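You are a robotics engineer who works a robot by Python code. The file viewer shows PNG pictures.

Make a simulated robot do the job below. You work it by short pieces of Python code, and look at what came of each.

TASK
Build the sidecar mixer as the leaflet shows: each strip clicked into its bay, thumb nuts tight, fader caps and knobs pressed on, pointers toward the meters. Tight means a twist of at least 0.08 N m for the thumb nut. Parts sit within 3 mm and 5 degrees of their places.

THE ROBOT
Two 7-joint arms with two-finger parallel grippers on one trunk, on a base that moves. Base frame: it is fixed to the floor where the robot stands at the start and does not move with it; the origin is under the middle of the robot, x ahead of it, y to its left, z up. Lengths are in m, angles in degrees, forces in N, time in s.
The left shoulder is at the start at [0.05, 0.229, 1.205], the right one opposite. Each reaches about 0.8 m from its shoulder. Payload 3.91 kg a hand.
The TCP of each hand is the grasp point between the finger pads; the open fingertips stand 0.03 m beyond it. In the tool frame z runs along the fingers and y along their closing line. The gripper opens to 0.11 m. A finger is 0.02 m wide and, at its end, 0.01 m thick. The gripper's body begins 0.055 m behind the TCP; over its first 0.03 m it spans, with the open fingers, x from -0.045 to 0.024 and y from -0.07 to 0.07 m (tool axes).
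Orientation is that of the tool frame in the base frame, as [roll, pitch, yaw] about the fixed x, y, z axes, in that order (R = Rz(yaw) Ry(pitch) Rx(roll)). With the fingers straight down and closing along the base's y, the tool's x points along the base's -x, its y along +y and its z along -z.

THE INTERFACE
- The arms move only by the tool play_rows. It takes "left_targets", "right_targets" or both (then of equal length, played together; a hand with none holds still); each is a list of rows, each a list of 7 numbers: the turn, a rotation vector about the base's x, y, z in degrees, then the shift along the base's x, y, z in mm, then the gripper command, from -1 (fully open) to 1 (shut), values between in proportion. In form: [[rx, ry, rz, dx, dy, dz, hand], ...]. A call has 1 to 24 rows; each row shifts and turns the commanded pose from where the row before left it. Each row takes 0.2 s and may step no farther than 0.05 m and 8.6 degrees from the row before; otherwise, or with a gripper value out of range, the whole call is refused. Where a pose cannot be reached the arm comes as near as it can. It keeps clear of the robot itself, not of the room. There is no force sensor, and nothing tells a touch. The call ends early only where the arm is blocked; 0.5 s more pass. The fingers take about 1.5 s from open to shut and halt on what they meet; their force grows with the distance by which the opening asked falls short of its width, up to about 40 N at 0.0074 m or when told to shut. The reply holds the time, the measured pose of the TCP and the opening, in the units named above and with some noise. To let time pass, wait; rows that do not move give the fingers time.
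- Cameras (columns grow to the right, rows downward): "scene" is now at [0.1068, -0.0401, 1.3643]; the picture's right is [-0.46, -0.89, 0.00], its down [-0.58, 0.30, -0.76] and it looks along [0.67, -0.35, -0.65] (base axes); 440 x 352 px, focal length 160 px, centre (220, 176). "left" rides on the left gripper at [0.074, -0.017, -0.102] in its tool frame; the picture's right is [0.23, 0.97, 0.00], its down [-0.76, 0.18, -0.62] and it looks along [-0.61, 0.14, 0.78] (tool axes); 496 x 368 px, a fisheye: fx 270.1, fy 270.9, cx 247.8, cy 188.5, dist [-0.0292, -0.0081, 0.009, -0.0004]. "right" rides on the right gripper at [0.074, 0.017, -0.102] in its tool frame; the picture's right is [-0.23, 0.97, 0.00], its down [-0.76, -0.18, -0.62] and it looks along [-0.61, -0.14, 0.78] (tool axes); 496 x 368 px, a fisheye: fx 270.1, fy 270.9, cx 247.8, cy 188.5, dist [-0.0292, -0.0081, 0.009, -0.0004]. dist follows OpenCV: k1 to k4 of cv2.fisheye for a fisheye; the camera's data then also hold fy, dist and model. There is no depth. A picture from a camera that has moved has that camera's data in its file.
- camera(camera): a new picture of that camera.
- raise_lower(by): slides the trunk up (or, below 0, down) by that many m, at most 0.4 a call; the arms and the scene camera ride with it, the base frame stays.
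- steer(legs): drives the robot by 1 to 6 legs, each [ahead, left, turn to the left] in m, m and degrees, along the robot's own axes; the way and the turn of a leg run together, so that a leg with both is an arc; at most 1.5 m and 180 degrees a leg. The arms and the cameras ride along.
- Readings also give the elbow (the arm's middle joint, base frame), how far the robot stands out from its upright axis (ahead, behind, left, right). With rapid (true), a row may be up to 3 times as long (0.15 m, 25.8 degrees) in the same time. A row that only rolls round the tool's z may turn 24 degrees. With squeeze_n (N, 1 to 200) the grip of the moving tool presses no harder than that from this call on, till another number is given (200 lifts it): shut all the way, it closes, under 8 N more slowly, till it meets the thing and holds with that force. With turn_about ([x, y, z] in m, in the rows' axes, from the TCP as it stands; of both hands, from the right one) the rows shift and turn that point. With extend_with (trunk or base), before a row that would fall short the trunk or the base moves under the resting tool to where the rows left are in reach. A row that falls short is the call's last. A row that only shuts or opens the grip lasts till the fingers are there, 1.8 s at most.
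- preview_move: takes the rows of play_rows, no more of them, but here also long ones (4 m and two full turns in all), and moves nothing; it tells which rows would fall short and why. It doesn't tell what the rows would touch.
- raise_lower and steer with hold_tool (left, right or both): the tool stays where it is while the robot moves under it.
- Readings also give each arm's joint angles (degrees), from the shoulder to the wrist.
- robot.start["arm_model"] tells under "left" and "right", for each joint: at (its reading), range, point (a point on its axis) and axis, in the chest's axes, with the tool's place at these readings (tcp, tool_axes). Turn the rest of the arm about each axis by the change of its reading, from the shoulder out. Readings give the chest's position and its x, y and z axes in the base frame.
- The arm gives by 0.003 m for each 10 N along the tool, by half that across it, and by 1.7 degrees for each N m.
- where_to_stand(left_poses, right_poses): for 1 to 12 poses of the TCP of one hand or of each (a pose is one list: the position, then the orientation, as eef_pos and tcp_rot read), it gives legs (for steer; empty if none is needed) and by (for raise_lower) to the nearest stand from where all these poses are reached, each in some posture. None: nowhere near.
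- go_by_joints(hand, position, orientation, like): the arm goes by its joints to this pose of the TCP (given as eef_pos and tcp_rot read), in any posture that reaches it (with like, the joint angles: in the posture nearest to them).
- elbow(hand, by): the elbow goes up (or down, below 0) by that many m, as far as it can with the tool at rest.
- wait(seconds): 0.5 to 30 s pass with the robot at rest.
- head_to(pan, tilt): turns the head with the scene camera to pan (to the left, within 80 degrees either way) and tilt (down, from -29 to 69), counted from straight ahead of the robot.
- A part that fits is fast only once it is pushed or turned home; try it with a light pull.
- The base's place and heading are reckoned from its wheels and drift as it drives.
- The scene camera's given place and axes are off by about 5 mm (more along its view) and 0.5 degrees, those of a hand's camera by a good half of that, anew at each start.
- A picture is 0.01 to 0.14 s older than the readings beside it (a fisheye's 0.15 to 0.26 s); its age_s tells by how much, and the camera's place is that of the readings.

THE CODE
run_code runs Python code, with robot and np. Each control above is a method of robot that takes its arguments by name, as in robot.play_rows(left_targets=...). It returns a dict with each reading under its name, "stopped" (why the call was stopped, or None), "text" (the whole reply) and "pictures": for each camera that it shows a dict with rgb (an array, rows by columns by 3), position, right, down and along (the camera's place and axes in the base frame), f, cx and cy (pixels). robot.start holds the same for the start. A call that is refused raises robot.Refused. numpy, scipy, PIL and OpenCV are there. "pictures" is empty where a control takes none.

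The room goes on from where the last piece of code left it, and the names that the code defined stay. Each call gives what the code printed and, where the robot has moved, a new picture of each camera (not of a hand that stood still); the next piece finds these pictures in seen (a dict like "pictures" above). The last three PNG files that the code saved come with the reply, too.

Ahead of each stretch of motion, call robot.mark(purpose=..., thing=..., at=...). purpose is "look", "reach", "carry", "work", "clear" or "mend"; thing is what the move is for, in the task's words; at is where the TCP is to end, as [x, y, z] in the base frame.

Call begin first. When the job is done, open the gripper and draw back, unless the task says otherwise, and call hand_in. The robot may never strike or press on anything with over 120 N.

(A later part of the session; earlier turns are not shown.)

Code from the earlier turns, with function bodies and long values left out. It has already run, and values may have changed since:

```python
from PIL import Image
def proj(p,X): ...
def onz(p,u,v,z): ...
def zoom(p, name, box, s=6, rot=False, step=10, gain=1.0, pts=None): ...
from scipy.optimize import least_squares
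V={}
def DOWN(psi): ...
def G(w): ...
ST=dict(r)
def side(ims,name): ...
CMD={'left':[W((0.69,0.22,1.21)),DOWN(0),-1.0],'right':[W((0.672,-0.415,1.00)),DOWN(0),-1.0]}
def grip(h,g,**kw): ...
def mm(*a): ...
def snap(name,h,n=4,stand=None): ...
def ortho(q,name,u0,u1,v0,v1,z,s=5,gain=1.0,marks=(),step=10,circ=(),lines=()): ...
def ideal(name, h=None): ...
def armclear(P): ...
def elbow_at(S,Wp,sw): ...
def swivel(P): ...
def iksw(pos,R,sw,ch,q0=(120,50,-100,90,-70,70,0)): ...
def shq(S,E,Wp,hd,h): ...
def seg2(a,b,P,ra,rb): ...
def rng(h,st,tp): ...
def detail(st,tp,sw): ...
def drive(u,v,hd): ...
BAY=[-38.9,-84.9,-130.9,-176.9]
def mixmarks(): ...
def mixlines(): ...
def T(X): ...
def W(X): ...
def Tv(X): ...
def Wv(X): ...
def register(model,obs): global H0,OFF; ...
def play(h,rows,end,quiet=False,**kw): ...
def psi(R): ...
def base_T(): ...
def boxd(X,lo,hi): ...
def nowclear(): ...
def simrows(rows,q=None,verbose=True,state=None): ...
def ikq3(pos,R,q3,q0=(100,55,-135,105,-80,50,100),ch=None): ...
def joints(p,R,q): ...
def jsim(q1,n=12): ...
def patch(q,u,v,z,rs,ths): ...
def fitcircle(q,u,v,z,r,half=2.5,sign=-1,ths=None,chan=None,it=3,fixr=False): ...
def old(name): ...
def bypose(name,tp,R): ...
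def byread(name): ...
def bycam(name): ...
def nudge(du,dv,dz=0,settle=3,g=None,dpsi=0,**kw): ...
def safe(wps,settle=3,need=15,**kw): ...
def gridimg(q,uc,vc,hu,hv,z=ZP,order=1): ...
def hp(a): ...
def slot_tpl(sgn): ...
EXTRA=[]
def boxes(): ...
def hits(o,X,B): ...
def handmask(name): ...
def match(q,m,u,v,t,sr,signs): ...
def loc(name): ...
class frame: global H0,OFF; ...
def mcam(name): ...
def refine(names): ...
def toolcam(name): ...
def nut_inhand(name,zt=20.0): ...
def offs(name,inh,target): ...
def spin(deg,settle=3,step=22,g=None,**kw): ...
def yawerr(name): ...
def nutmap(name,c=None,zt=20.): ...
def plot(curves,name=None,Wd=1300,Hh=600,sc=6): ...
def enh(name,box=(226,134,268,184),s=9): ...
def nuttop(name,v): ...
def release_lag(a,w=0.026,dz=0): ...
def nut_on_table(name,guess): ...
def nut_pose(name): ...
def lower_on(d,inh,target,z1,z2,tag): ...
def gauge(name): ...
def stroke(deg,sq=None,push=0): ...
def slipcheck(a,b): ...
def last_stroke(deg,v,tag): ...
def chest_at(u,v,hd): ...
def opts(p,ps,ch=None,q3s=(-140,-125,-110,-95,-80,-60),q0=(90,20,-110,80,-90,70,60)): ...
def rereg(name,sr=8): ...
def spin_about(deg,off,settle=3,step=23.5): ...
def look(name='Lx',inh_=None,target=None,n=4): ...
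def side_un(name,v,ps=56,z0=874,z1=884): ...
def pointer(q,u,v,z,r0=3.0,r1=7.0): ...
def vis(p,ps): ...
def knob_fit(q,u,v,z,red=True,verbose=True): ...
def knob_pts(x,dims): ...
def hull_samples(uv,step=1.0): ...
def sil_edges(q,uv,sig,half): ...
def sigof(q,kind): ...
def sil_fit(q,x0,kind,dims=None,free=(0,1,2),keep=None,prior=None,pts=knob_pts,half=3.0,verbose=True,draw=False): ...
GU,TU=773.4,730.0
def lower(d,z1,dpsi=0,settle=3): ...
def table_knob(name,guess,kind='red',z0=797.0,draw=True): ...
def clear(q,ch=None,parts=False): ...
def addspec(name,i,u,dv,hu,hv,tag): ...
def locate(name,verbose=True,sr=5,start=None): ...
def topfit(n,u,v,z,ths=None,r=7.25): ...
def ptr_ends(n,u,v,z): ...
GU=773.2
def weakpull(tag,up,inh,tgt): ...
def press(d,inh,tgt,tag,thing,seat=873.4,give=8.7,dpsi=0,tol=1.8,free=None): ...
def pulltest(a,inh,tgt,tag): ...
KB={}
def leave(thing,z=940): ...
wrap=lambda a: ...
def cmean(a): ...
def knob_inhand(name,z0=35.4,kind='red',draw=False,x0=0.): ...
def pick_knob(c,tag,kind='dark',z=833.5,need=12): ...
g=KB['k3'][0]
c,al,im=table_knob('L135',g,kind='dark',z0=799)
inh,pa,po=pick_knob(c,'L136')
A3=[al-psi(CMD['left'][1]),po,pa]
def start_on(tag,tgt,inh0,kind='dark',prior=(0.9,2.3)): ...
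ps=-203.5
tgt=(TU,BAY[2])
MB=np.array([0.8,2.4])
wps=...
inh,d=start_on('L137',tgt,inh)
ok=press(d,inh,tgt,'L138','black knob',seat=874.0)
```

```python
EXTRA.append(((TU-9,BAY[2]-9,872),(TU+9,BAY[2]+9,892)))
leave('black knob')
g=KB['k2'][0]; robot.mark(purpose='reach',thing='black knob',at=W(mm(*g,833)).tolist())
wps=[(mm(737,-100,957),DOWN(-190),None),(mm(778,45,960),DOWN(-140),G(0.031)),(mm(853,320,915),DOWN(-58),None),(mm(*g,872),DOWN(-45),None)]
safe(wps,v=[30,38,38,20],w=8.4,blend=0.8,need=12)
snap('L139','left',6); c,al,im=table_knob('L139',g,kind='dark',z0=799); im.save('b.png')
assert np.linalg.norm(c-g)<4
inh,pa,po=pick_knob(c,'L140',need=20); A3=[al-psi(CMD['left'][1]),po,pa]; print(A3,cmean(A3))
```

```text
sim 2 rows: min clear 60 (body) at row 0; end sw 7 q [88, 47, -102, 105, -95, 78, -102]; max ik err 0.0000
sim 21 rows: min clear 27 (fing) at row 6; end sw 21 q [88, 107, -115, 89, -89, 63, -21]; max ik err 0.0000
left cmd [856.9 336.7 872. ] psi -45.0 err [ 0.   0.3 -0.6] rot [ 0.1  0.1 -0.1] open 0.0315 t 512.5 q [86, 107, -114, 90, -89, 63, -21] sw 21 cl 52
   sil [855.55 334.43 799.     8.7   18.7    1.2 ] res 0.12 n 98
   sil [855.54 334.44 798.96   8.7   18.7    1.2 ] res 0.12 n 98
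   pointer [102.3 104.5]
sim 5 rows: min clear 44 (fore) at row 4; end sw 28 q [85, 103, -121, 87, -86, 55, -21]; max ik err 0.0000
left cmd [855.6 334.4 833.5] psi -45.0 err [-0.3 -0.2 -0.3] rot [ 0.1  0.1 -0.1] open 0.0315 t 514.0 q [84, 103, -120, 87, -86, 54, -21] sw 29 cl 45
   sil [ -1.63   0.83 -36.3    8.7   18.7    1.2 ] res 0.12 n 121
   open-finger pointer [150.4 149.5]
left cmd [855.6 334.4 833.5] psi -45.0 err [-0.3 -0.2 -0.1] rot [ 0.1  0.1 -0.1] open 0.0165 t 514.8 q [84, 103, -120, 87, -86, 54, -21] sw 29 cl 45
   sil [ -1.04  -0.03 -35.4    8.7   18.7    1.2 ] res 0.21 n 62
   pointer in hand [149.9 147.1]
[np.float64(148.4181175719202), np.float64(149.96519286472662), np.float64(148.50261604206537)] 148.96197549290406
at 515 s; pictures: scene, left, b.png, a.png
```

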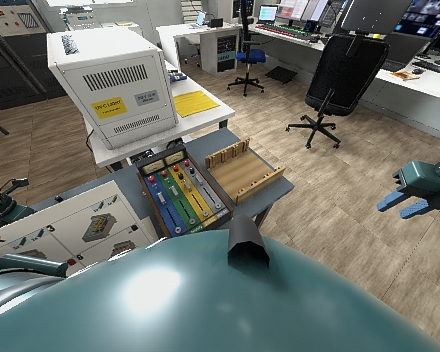

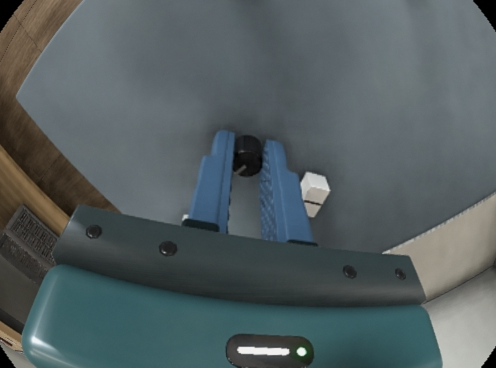

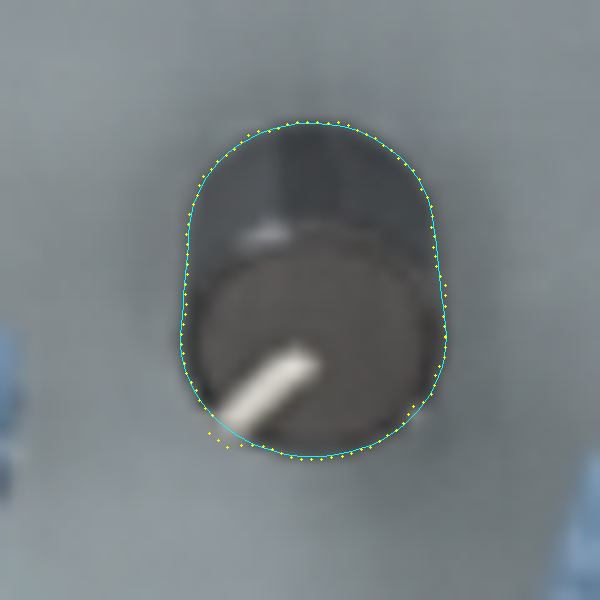

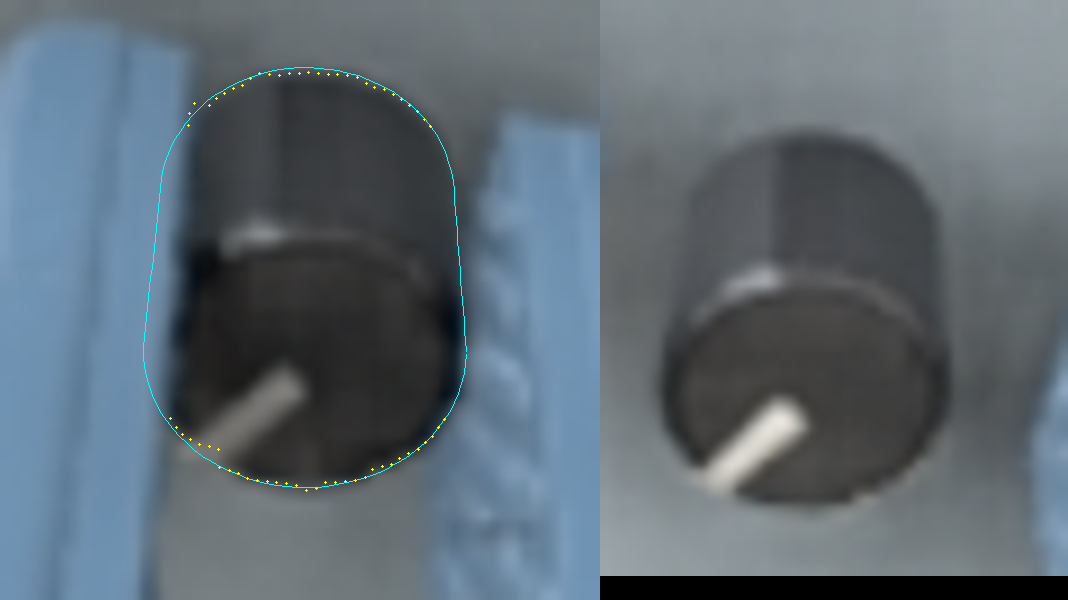

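```python
ps=-149.0; tgt=(TU,BAY[1]); inh=[-0.95,0.18,35.3]
def aim(tgt,inh,ps,MB): return np.array(tgt)-MB-Tv(DOWN(ps).apply([inh[0],inh[1],0]))[:2]
MB=np.array([0.4,2.2])
robot.mark(purpose='carry',thing='black knob',at=W(mm(*tgt,910)).tolist())
wps=[(mm(853,325,885),DOWN(-52),None),(mm(825,200,945),DOWN(-85),None),(mm(768,45,960),DOWN(-120),None),(mm(733,-72,957),DOWN(ps+6),None),(mm(*aim(tgt,inh,ps,MB),927.5),DOWN(ps),None)]
safe(wps,v=[25,40,40,35,15],w=8.4,blend=0.8,need=12)
inh,d=start_on('L141',tgt,inh,prior=(0.5,2.2))
```

```text
sim 17 rows: min clear 37 (fing) at row 11; end sw 6 q [85, 55, -100, 113, -98, 78, -48]; max ik err 0.0000
left cmd [728.9 -87.7 927.5] psi -149.0 err [-0.4 -0.6  2. ] rot [-0.   0.2 -0.1] open 0.0165 t 518.9 q [87, 54, -103, 112, -97, 77, -48] sw 8 cl 62
L141 n 9 rms 0.14 tcp [729.26 -85.8  926.55] vs cmd [ 0.38  1.95 -0.95] rot vs cmd [ 0.13 -0.1   0.  ]
   sil [ -1.21  -0.13 -35.4    8.7   18.7    1.2 ] res 0.32 n 62
   pointer in hand [149.1 148.2]
[ -0.15086905   0.10420556 891.24927716] pointer -0.3510492907549576
left cmd [728.7 -87.7 918.1] psi -149.0 err [-1.4  0.2  0.1] rot [-0.1  0.1 -0.1] open 0.0165 t 520.2 q [86, 54, -104, 112, -99, 76, -48] sw 8 cl 54
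L141b n 7 rms 0.15 tcp [728.92 -85.62 916.01] vs cmd [ 0.22  2.08 -2.04] rot vs cmd [ 0.   -0.07  0.05]
   offset to target [  0.21   0.01 880.71]
   sil [ -1.24  -0.26 -35.4    8.7   18.7    1.2 ] res 0.27 n 62
   pointer in hand [147.7 148. ]
pointer -1.1521150679569416
at 520 s; pictures: scene, left, a.png
```

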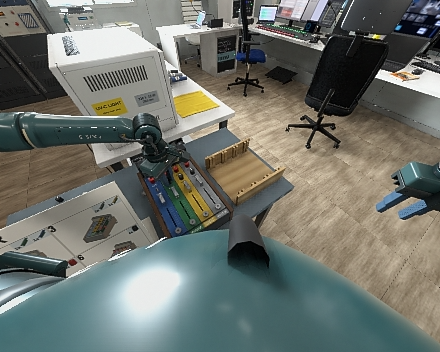

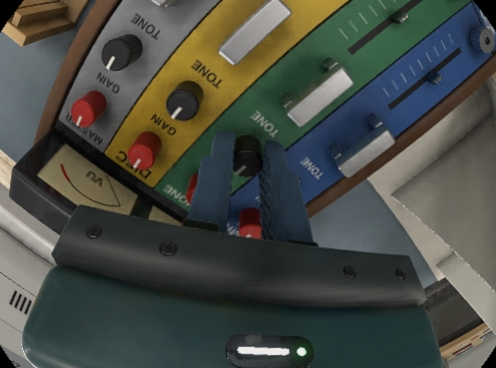

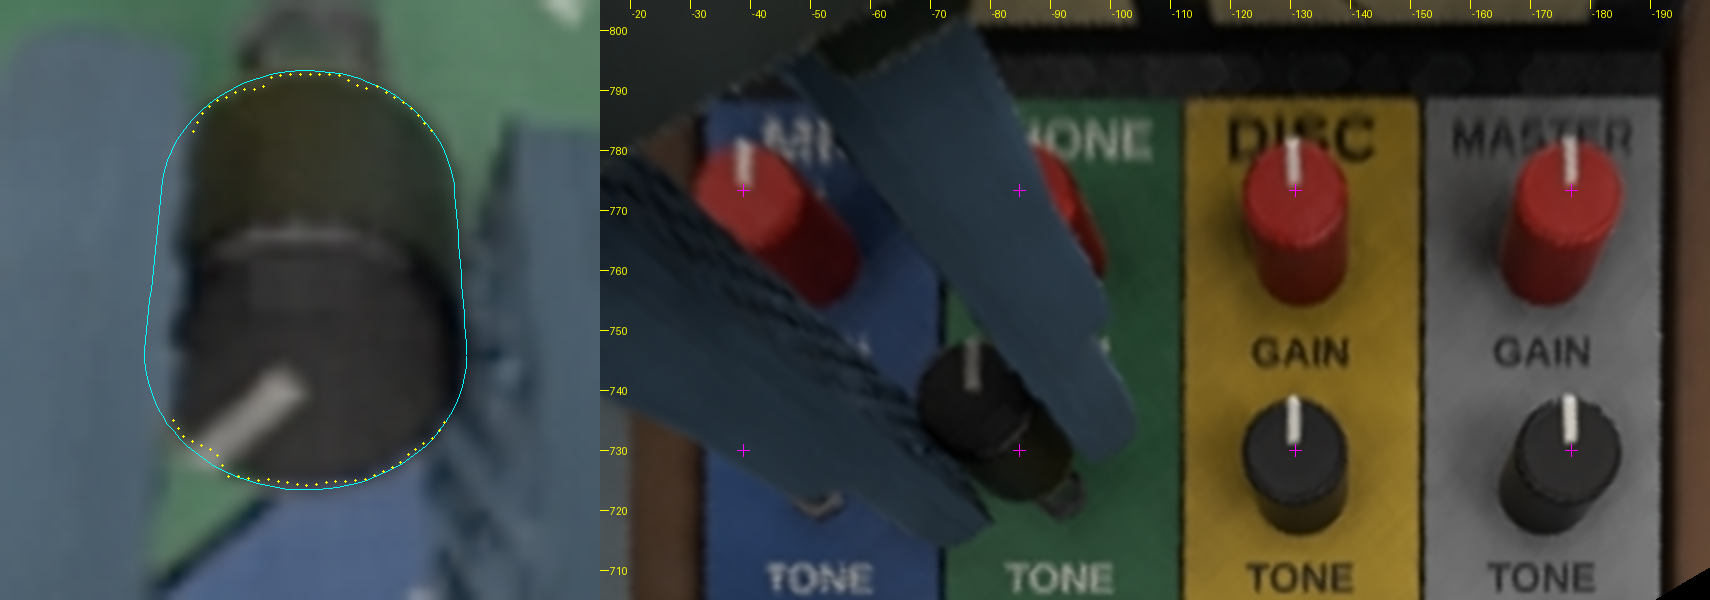

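```python
ok=press(d,inh,tgt,'L142','black knob',seat=873.8); print(ok)
```

```text
left cmd [728.8 -87.7 902.4] psi -149.0 err [-0.2 -1.3  9.5] rot [ 0.   0.  -0.4] open 0.0165 t 521.7 q [85, 54, -104, 111, -99, 75, -48] sw 8 cl 49
L142p n 7 rms 0.13 tcp [729.1  -85.94 908.81] vs cmd [0.3  1.76 6.37] rot vs cmd [ 0.04 -0.23 -0.13]
   offset to target [ -0.08   0.31 873.51]
left cmd [728.8 -87.7 912.1] psi -149.0 err [-0.2 -1.3 -0.2] rot [ 0.1  0.1 -0.4] open 0.0165 t 523.0 q [85, 54, -104, 111, -99, 75, -48] sw 8 cl 48
L142q n 7 rms 0.12 tcp [729.15 -85.97 908.87] vs cmd [ 0.34  1.73 -3.19] rot vs cmd [ 0.12 -0.12 -0.11]
   offset to target [ -0.06   0.29 873.57]
left cmd [728.8 -87.7 912.9] psi -149.0 err [-0.2 -1.4 -1. ] rot [ 0.2  0.1 -0.2] open 0.0165 t 523.9 q [85, 54, -104, 111, -99, 75, -48] sw 8 cl 49
L142r n 7 rms 0.12 tcp [729.14 -86.03 908.83] vs cmd [ 0.34  1.67 -4.03] rot vs cmd [ 0.21 -0.1  -0.06]
   offset to target [ -0.04   0.29 873.54]
   rose by 0.06, then -0.03
True
at 524 s; pictures: scene, left
```

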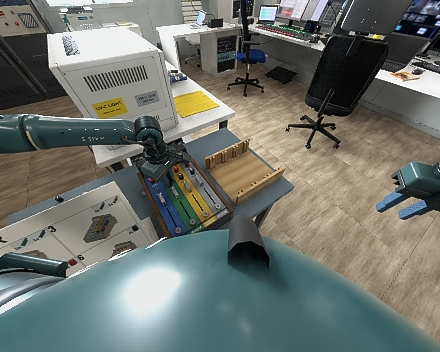

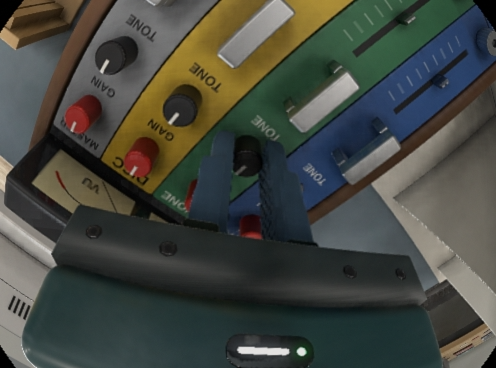

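```python
EXTRA.append(((TU-9,BAY[1]-9,872),(TU+9,BAY[1]+9,892)))
leave('black knob')
g=KB['k1'][0]; robot.mark(purpose='reach',thing='black knob',at=W(mm(*g,833)).tolist())
wps=[(mm(738,-55,957),DOWN(-142),None),(mm(785,50,960),DOWN(-120),G(0.032)),(mm(940,270,915),DOWN(-78),None),(mm(*g,872),DOWN(-70),None)]
safe(wps,v=[30,38,40,20],w=8.4,blend=0.8,need=12)
snap('L143','left',6); c,al,im=table_knob('L143',g,kind='dark',z0=799); im.save('b.png')
assert np.linalg.norm(c-g)<4
inh,pa,po=pick_knob(c,'L144',need=20); A3=[al-psi(CMD['left'][1]),po,pa]; print(A3,cmean(A3))
```

```text
sim 2 rows: min clear 59 (fing) at row 0; end sw 7 q [88, 55, -102, 113, -96, 78, -48]; max ik err 0.0000
sim 15 rows: min clear 30 (fing) at row 3; end sw 24 q [82, 87, -111, 67, -78, 64, -50]; max ik err 0.0000
left cmd [951.  284.2 872. ] psi -70.0 err [ 0.7 -0.6  1. ] rot [ 0.2  0.2 -0.1] open 0.0318 t 529.0 q [74, 87, -101, 68, -80, 64, -50] sw 23 cl 80
   sil [951.61 283.8  799.     8.7   18.7    1.2 ] res 0.17 n 98
   sil [951.01 284.64 796.84   8.7   18.7    1.2 ] res 0.11 n 96
   pointer [-7.4 -6.4]
sim 5 rows: min clear 70 (upper) at row 4; end sw 30 q [69, 83, -104, 62, -74, 58, -52]; max ik err 0.0000
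left cmd [951.6 283.8 833.5] psi -70.0 err [-0.1 -0.6  0.6] rot [ 0.2  0.2 -0.1] open 0.0318 t 530.5 q [68, 83, -104, 63, -75, 58, -52] sw 30 cl 71
   sil [ -1.51  -0.93 -37.3    8.7   18.7    1.2 ] res 0.12 n 120
   open-finger pointer [62.9 64.2]
left cmd [951.6 283.8 833.5] psi -70.0 err [-0.2 -0.7  0.6] rot [ 0.2  0.2 -0.1] open 0.0166 t 531.3 q [68, 83, -104, 63, -75, 58, -52] sw 30 cl 71
   sil [ -0.64   0.15 -35.4    8.7   18.7    1.2 ] res 0.23 n 61
   pointer in hand [62.8 64.5]
[np.float64(63.09962993871865), np.float64(63.5484863215473), np.float64(63.64899847335343)] 63.43237157787312
at 531 s; pictures: scene, left, b.png, a.png
```

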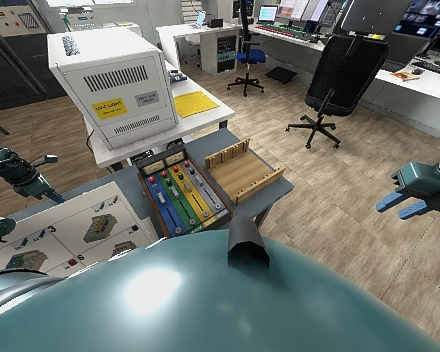

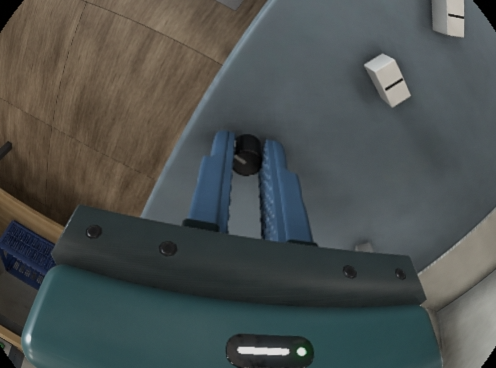

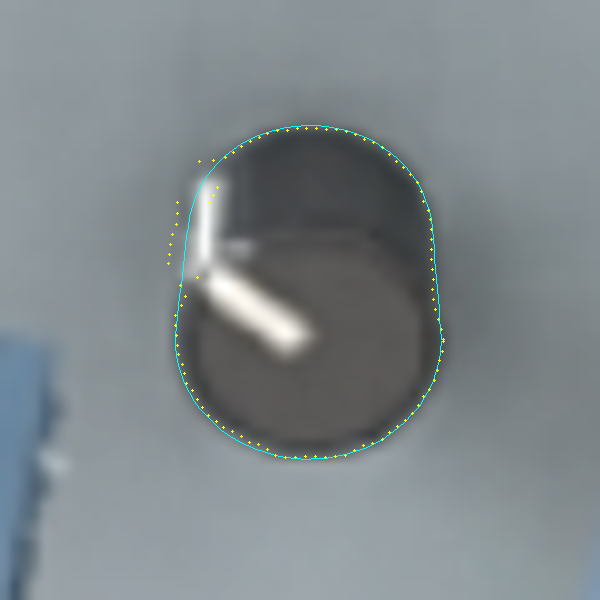

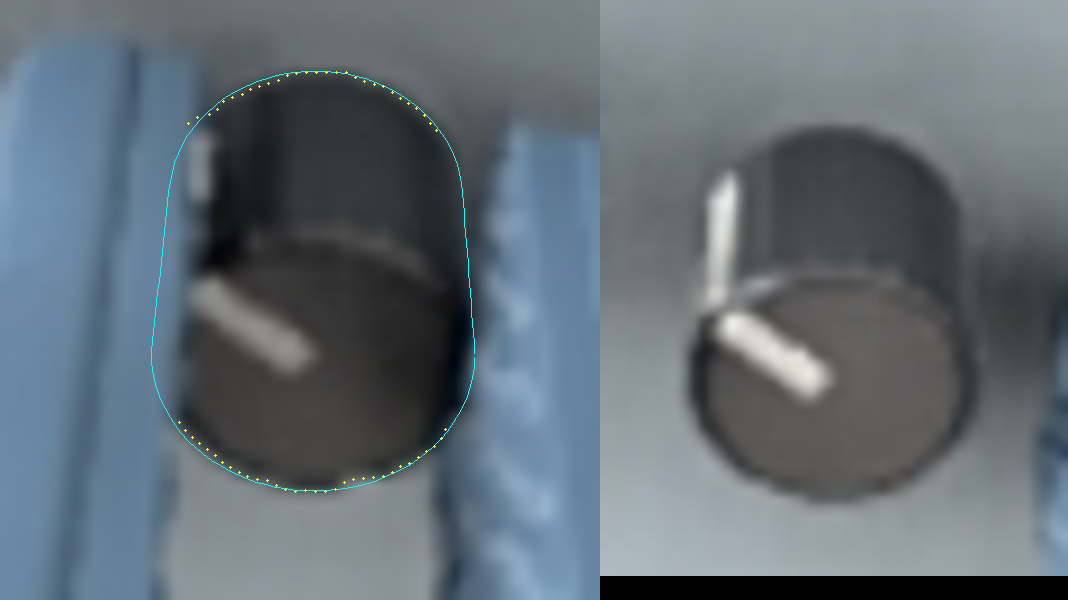

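```python
ps=-63.4; tgt=(TU,BAY[0]); inh=[-0.6,0.18,35.3]; MB=np.array([0.3,2.0])
robot.mark(purpose='carry',thing='black knob',at=W(mm(*tgt,910)).tolist())
wps=[(mm(945,276,885),DOWN(-70),None),(mm(860,160,950),DOWN(-68),None),(mm(770,40,960),DOWN(-66),None),(mm(735,-32,955),DOWN(ps),None),(mm(*aim(tgt,inh,ps,MB),927.5),DOWN(ps),None)]
safe(wps,v=[25,42,42,35,15],w=8.4,blend=0.8,need=12)
inh,d=start_on('L145',tgt,inh,prior=(0.5,2.0))
```

```text
sim 15 rows: min clear 42 (fing) at row 10; end sw 3 q [79, 64, -94, 119, -101, 80, 34]; max ik err 0.0000
left cmd [730.1 -41.4 927.5] psi -63.4 err [0.1 1.1 1.7] rot [-0.2  0.2  0. ] open 0.0166 t 535.0 q [80, 64, -95, 119, -101, 80, 34] sw 4 cl 55
L145 n 7 rms 0.13 tcp [731.99 -37.19 926.  ] vs cmd [ 1.86  4.17 -1.5 ] rot vs cmd [-0.05  0.45  0.29]
   sil [ -0.94  -0.23 -35.4    8.7   18.7    1.2 ] res 0.20 n 62
   pointer in hand [61.2 61.6]
[ -1.2050208   -2.29087594 890.70854369] pointer -1.6782339199504008
left cmd [729.3 -43.1 918.6] psi -63.4 err [-1.8 -0.3  1.8] rot [-0.1  0.2  0.2] open 0.0166 t 536.5 q [79, 64, -95, 118, -102, 79, 35] sw 4 cl 49
L145b n 7 rms 0.17 tcp [730.76 -39.94 918.02] vs cmd [ 1.49  3.16 -0.57] rot vs cmd [0.01 0.48 0.31]
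   offset to target [  0.05   0.43 882.73]
   sil [ -1.07  -0.09 -35.4    8.7   18.7    1.2 ] res 0.20 n 62
   pointer in hand [58.6 59.4]
pointer -4.077623111644499
at 537 s; pictures: scene, left, a.png
```

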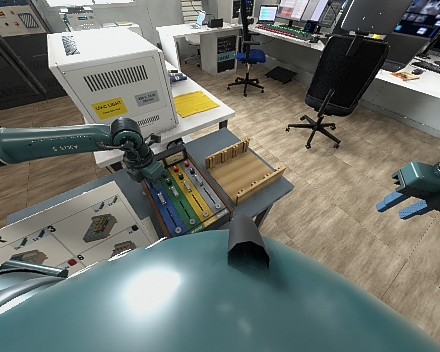

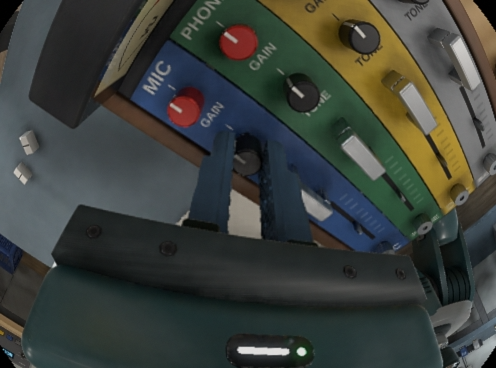

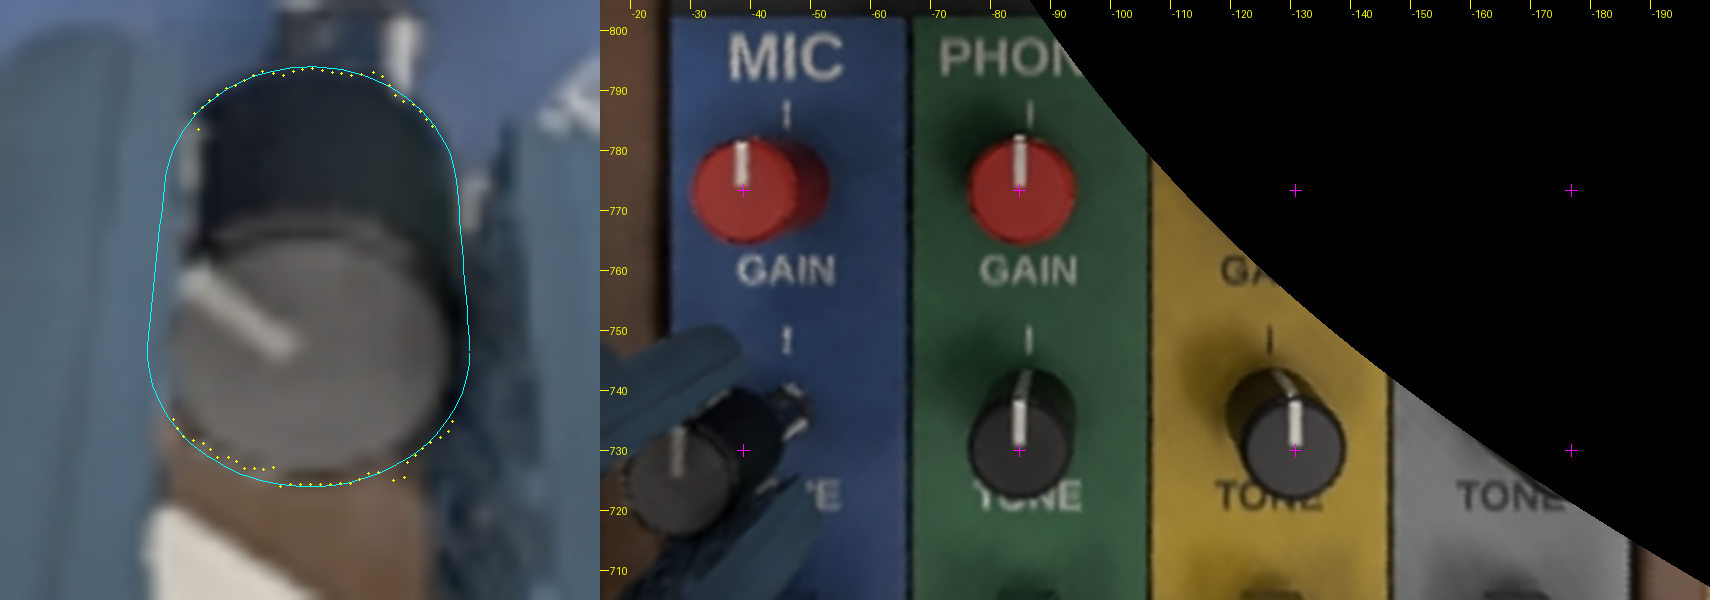

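```python
ims=[ortho(toolcam(n),None,-12,12,-12,12,-16.8,s=18,step=5,gain=1.8,lines=[((-1.0+0,0),(-1.0+10*np.cos(np.radians(63.4)),10*np.sin(np.radians(63.4))))]) for n in ('L144a','L144','L145','L145b')]
side(ims,'a.png')
def ptr2(q,u,v,z,a0):
    """axis of the white line by a blurred-bar fit"""
    g=np.asarray(q['rgb'],float)[...,1:].mean(-1); c=proj(q,W(mm(u,v,z))).astype(int); yy,xx=np.mgrid[c[1]-22:c[1]+23,c[0]-22:c[0]+23]
    P=np.array([T(onz(q,x,y,z/1e3))[:2]*1e3 for x,y in zip(xx.ravel(),yy.ravel())])-[u,v]; I=g[yy.ravel(),xx.ravel()]
    e=np.array([np.cos(np.radians(a0)),np.sin(np.radians(a0))]); s=P@e; t=P@[-e[1],e[0]]; m=(s>-1.5)&(s<6.8)&(np.abs(t)<2.6); s,t,I=s[m],t[m],I[m]
    from scipy.special import erf
    def f(x):
        tt=t-x[1]-np.tan(np.radians(x[0]))*(s-4); b=0.25*(erf((tt+x[2])/x[3])-erf((tt-x[2])/x[3]))*(1+erf((s-x[4])/x[3])); return x[5]+x[7]*t+x[8]*s+(x[6]+x[9]*s)*b-I
    r=least_squares(f,[0,0,1,.5,1,np.percentile(I,20),I.max()-I.min(),0,0,0],loss='soft_l1',f_scale=5); return round(a0+r.x[0],1),round(r.x[1],2),round(r.x[4],2)
for n in ('L144a','L144','L145','L145b'): print(n,ptr2(toolcam(n),-0.8,-0.2 if n!='L144a' else -0.9,-16.8,62))
print(ptr2(ideal('L143'),951.6,283.8,817.6,-7),ptr2(ideal('L124'),951,284.2,817.6,-7))
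```

```text
L144a (np.float64(63.0), np.float64(-0.25), np.float64(1.4))
L144 (np.float64(64.1), np.float64(0.02), np.float64(1.12))
L145 (np.float64(62.3), np.float64(0.03), np.float64(1.22))
L145b (np.float64(60.8), np.float64(0.02), np.float64(1.18))
(np.float64(-6.3), np.float64(-0.04), np.float64(0.76)) (np.float64(-8.3), np.float64(0.04), np.float64(0.95))
at 537 s; pictures: a.png
```

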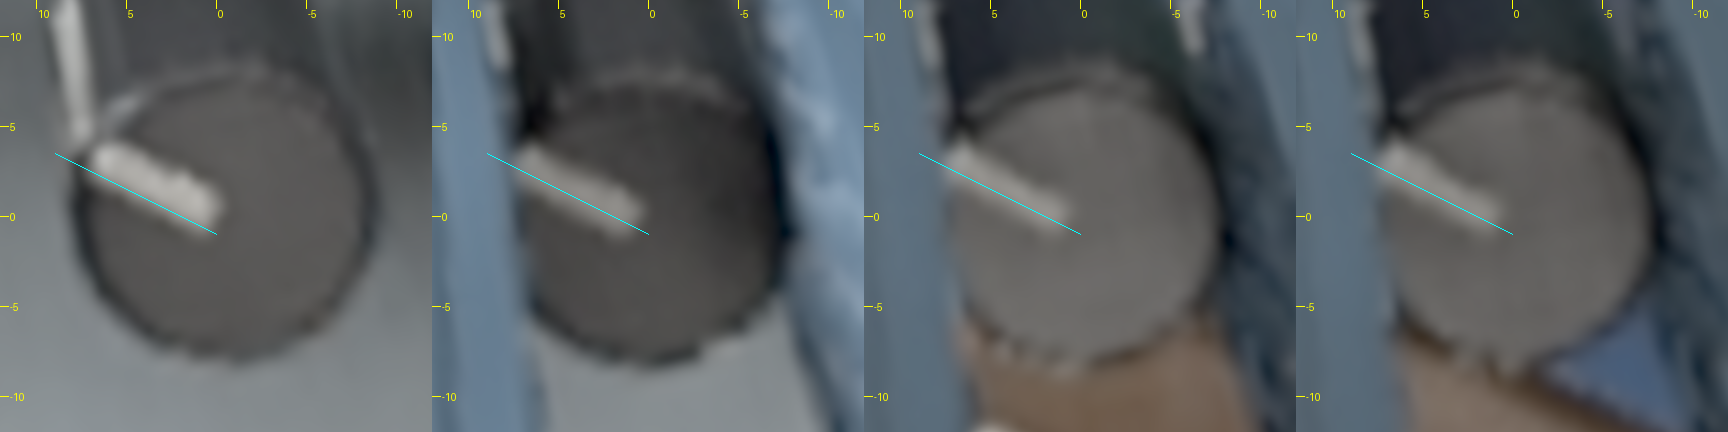

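```python
ok=press(d,inh,tgt,'L146','black knob',seat=873.8,dpsi=0.7); print(ok)
```

```text
left cmd [729.3 -42.9 901. ] psi -62.7 err [-1.1  0.3 11.2] rot [-0.1  0.  -0.3] open 0.0166 t 538.2 q [78, 63, -96, 118, -103, 78, 35] sw 4 cl 41
L146p n 6 rms 0.18 tcp [730.92 -39.86 909.52] vs cmd [1.64 3.03 8.55] rot vs cmd [-0.12  0.21 -0.09]
   offset to target [ -0.28   0.42 874.22]
left cmd [729.3 -42.9 912.8] psi -62.7 err [-1.   0.3 -0.2] rot [-0.   0.3 -0.1] open 0.0166 t 539.7 q [78, 63, -95, 118, -103, 78, 35] sw 4 cl 41
L146q n 6 rms 0.17 tcp [730.96 -39.85 909.8 ] vs cmd [ 1.67  3.04 -2.97] rot vs cmd [0.02 0.47 0.03]
   offset to target [ -0.16   0.34 874.5 ]
left cmd [729.3 -42.9 913.6] psi -62.7 err [-1.2  0.4 -1. ] rot [0.2 0.3 0. ] open 0.0166 t 540.6 q [78, 63, -95, 118, -102, 78, 35] sw 4 cl 40
L146r n 6 rms 0.17 tcp [730.94 -39.85 909.85] vs cmd [ 1.65  3.04 -3.72] rot vs cmd [0.15 0.57 0.14]
   offset to target [ -0.08   0.25 874.56]
   rose by 0.28, then 0.06
True
at 541 s; pictures: scene, left
```

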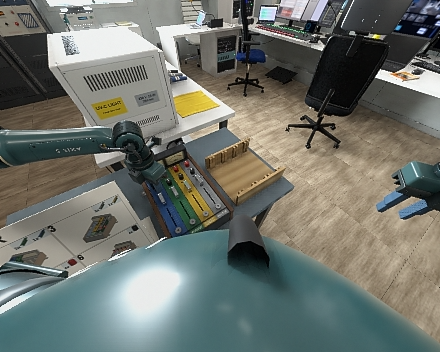

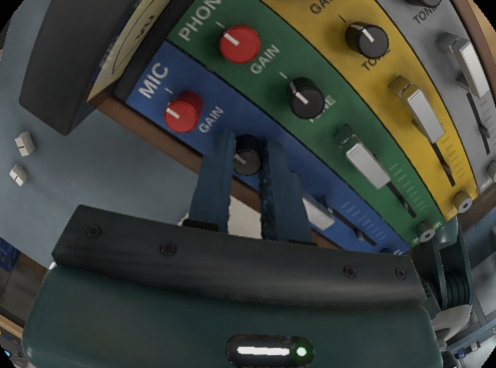

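```python
EXTRA.append(((TU-9,BAY[0]-9,872),(TU+9,BAY[0]+9,892)))
def crop(n,X,h=32,s=7,g=0.8,q=None):
    q=q or ideal(n); c=proj(q,W(mm(*X))).round().astype(int); a=np.asarray(V[n][0]['rgb'],float)
    return Image.fromarray(np.clip((a/230)**g*255,0,255).astype(np.uint8)).crop((c[0]-h,c[1]-h,c[0]+h,c[1]+h)).resize((2*h*s,2*h*s),Image.BICUBIC)
side([crop('L89',(911,141,805),36,6),crop('L136',(915,201,805),36,6),crop('L144',(915,201,805),36,6),crop('L136',(911,141,805),36,6)],'a.png')
side([crop(n,(609,BAY[i],878),16,12,q=loc(n)) for n,i in (('L67b',1),('L78b',2),('L76',3),('L73',2),('L142r',1))],'b.png')
print([(k,V[k][1],(T(V[k][0]['position'])*1e3).round()) for k in ('K0','K1','K2','Lo','L20','L21','S1','S3')])
```

```text
[('K0', 'left', array([ 608., -139., 1010.])), ('K1', 'left', array([ 602., -144., 1009.])), ('K2', 'left', array([ 596., -150., 1010.])), ('Lo', 'left', array([ 556.,  -11., 1010.])), ('L20', 'left', array([ 884.,   62., 1313.])), ('L21', 'left', array([801., 343., 978.])), ('S1', 'scene', array([  62.,   86., 1373.])), ('S3', 'scene', array([ 299.,  -44., 1353.]))]
at 541 s; pictures: a.png, b.png
```

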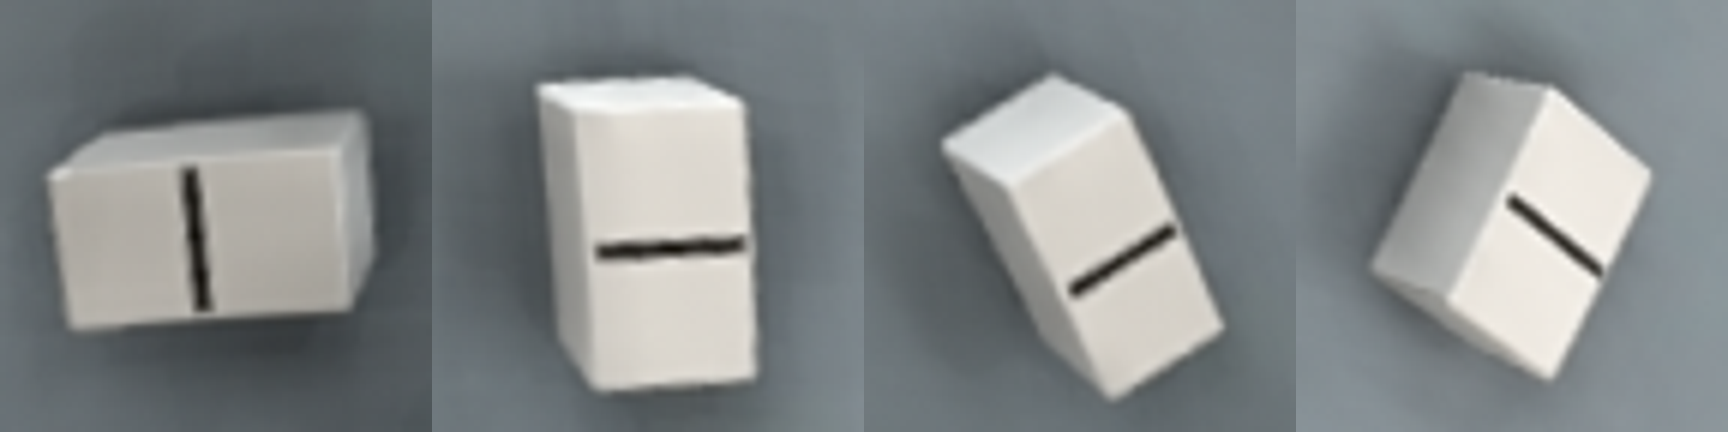

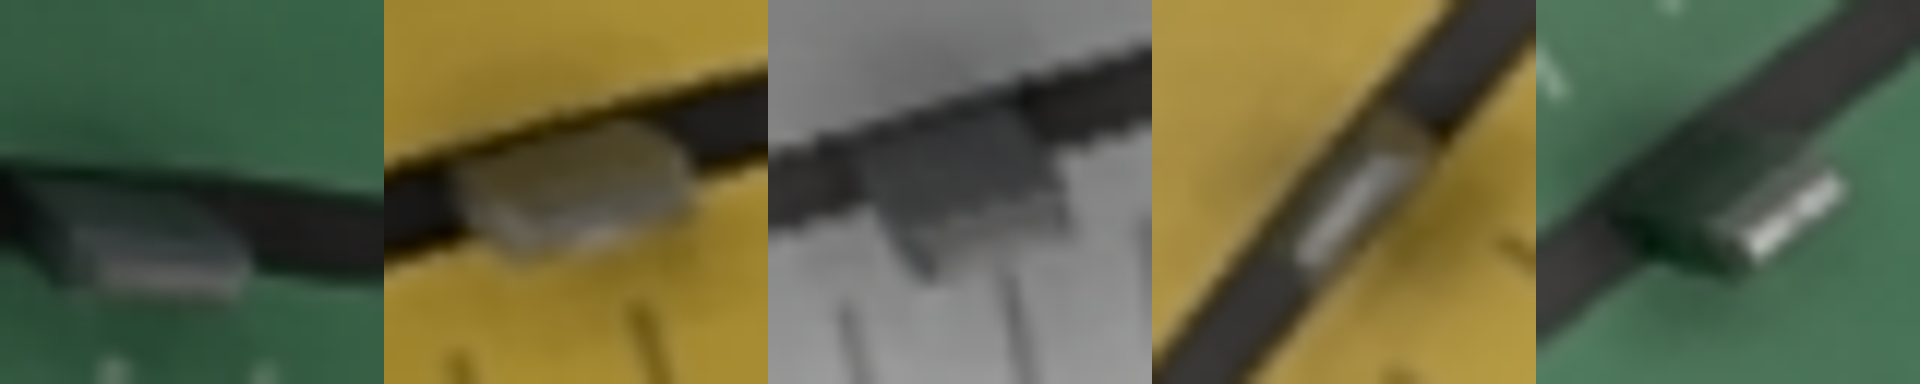

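```python
def cap_pts(x,dims):
    L,Wd,H=dims; e=np.array([np.cos(np.radians(x[3])),np.sin(np.radians(x[3]))]); n=np.array([-e[1],e[0]]); P=[]
    for s in np.linspace(-1,1,5):
        for t in np.linspace(-1,1,5):
            if max(abs(s),abs(t))==1:
                for z in (0,H): P.append([*(x[:2]+s*L/2*e+t*Wd/2*n),x[2]+z])
    return np.array(P)
def sigof(q,kind):
    a=np.asarray(q['rgb'],float)
    return {'red':a[...,0]-0.5*(a[...,1]+a[...,2]),'dark':-np.log(a.mean(-1)+8)*50,'light':a[...,0],'lum':a.mean(-1),'blue':a[...,2]}[kind]
ims=[]
for n,g in (('L89',(911,140,798,-48)),('L136',(915,201,798,-28)),('L144',(915,201,798,-28)),('L136',(911,141,798,-48))):
    q=ideal(n); x=sil_fit(q,g,'light',dims=(24,14,15),free=(0,1,3),pts=cap_pts,half=8,verbose=False)
    x=sil_fit(q,x[:4],'light',dims=(24,14,15),free=(0,1,3,4,5,6),pts=cap_pts,half=4,verbose=False)
    x,im=sil_fit(q,x[:4],'light',dims=tuple(x[4:]),free=(0,1,3,4,5,6),pts=cap_pts,draw=True); ims.append(im.resize((420,420)))
side(ims,'a.png')
rows=[]
for n in ('L70','L73','L78b','L90','L119','L130','L141','L145'):
    q=loc(n); rows.append([ortho(q,None,599,620,v-7,v+7,883.8,s=10,step=100,gain=1.3,marks=[(609,v)]) for v in BAY])
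o=Image.new('RGB',(140*8+70,210*4))
for j,r in enumerate(rows):
    for i,im in enumerate(r): o.paste(im,(j*149,i*210))
o.save('b.png')
zoom(V['S3'][0],'c.png',(0,150,220,330),s=6,step=20)
```

```text
sil [911.4  141.3  798.   -46.19  23.63  13.69  15.47] res 0.10 n 162
   sil [915.01 201.56 798.   -18.41  23.5   13.46  15.92] res 0.09 n 162
   sil [914.08 201.54 798.   -18.23  23.6   13.47  14.85] res 0.07 n 150
   sil [911.25 141.63 798.   -47.24  23.65  13.69  14.62] res 0.06 n 148
at 541 s; pictures: a.png, b.png, c.png
```

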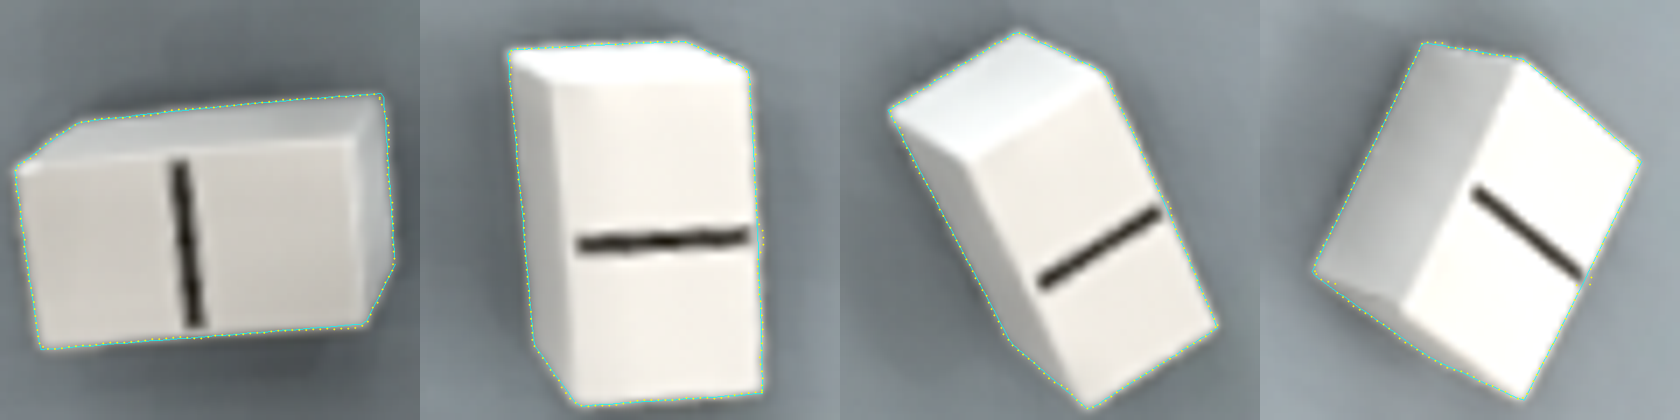

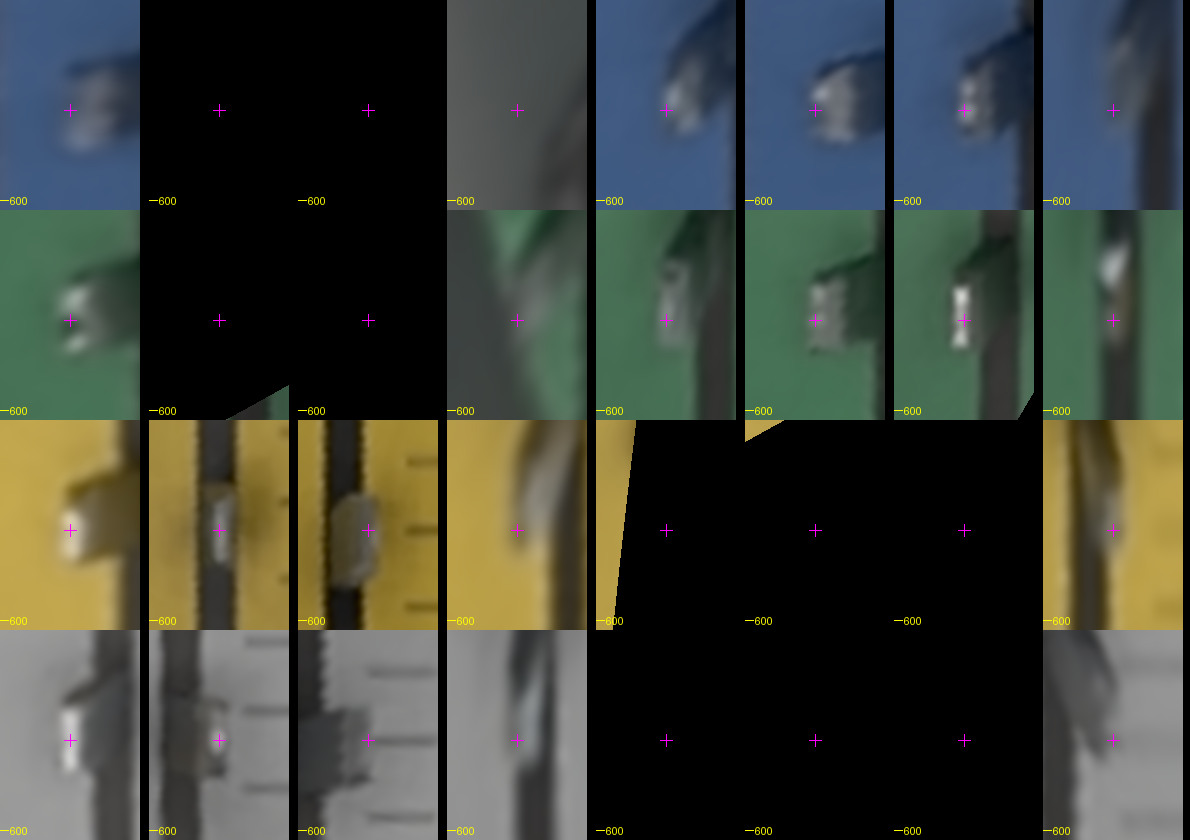

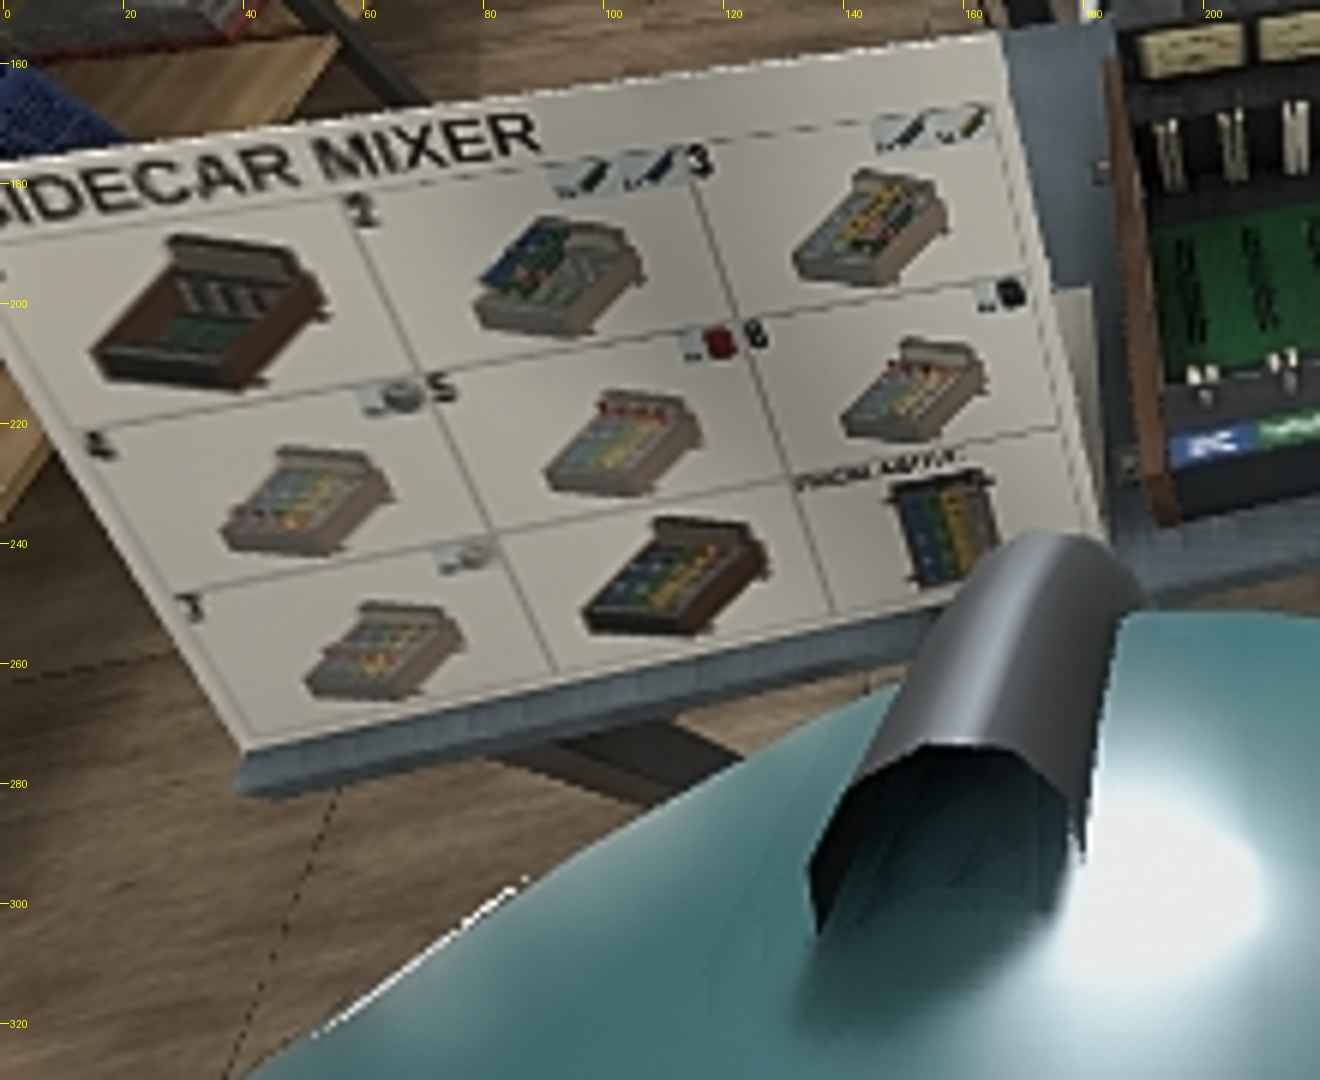

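```python
CD=(23.6,13.6,15.2); FU=609.2
def cap_fit(q,g,free=(0,1,3),half=8,draw=True,keep=None,kind='light',verbose=True):
    x=sil_fit(q,g,kind,dims=CD,free=free,pts=cap_pts,half=half,verbose=False,keep=keep)
    return sil_fit(q,x[:4],kind,dims=CD,free=free,pts=cap_pts,half=2.5,draw=draw,keep=keep,verbose=verbose)
ims=[]; CP={'c3':np.array([914.5,201.5,-18.3]),'c4':np.array([911.3,141.5,-46.7])}
for k,n,g in (('c1','L61',(824,409,798,-30)),('c2','L61',(808,319,798,-45)),('c2','L124',(808,316,798,-45))):
    x,im=cap_fit(ideal(n),g); ims.append(im.resize((420,420))); CP[k]=x[[0,1,3]]
side(ims,'a.png'); print(CP)
for i in range(4): print('f',i+1); opts((FU,BAY[i],905),-90,q3s=(-125,-110,-95))
# the leaflet's edge next to bay 1
ortho(loc('L141'),'b.png',520,760,-60,80,872,s=4,step=20,gain=1.3)
```

```text
sil [816.07 405.91 798.   -31.76  23.6   13.6   15.2 ] res 0.24 n 134
   sil [804.53 318.79 798.   -47.45  23.6   13.6   15.2 ] res 0.18 n 161
   sil [807.95 316.72 798.   -46.35  23.6   13.6   15.2 ] res 0.13 n 92
{'c3': array([914.5, 201.5, -18.3]), 'c4': array([911.3, 141.5, -46.7]), 'c1': array([816.06730539, 405.9129097 , -31.75955337]), 'c2': array([807.94785021, 316.71666981, -46.34884562])}
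f 1
   [98, 50, -125, 136, -108, 66, 40] cl 19 body sw 18 err 0.0
   [84, 55, -110, 136, -111, 75, 36] cl 14 fore sw 7 err 0.0
   [70, 56, -95, 136, -113, 83, 33] cl 5 fore sw -1 err 0.0
f 2
   [100, 40, -125, 128, -102, 63, 41] cl 47 fore sw 21 err 0.0
   [86, 45, -110, 128, -106, 74, 38] cl 29 fore sw 9 err 0.0
   [73, 48, -95, 128, -110, 84, 34] cl 10 fore sw -2 err 0.0
f 3
   [101, 31, -125, 120, -96, 60, 39] cl 77 fore sw 25 err 0.0
   [88, 37, -110, 120, -102, 73, 37] cl 51 fore sw 10 err 0.0
   [75, 39, -95, 120, -108, 83, 34] cl 25 fore sw -3 err 0.0
f 4
   [102, 23, -125, 111, -90, 58, 36] cl 106 fore sw 28 err 0.0
   [89, 29, -110, 111, -98, 71, 35] cl 73 fore sw 12 err 0.0
   [76, 31, -95, 111, -105, 83, 33] cl 40 fore sw -3 err 0.0
at 541 s; pictures: a.png, b.png
```

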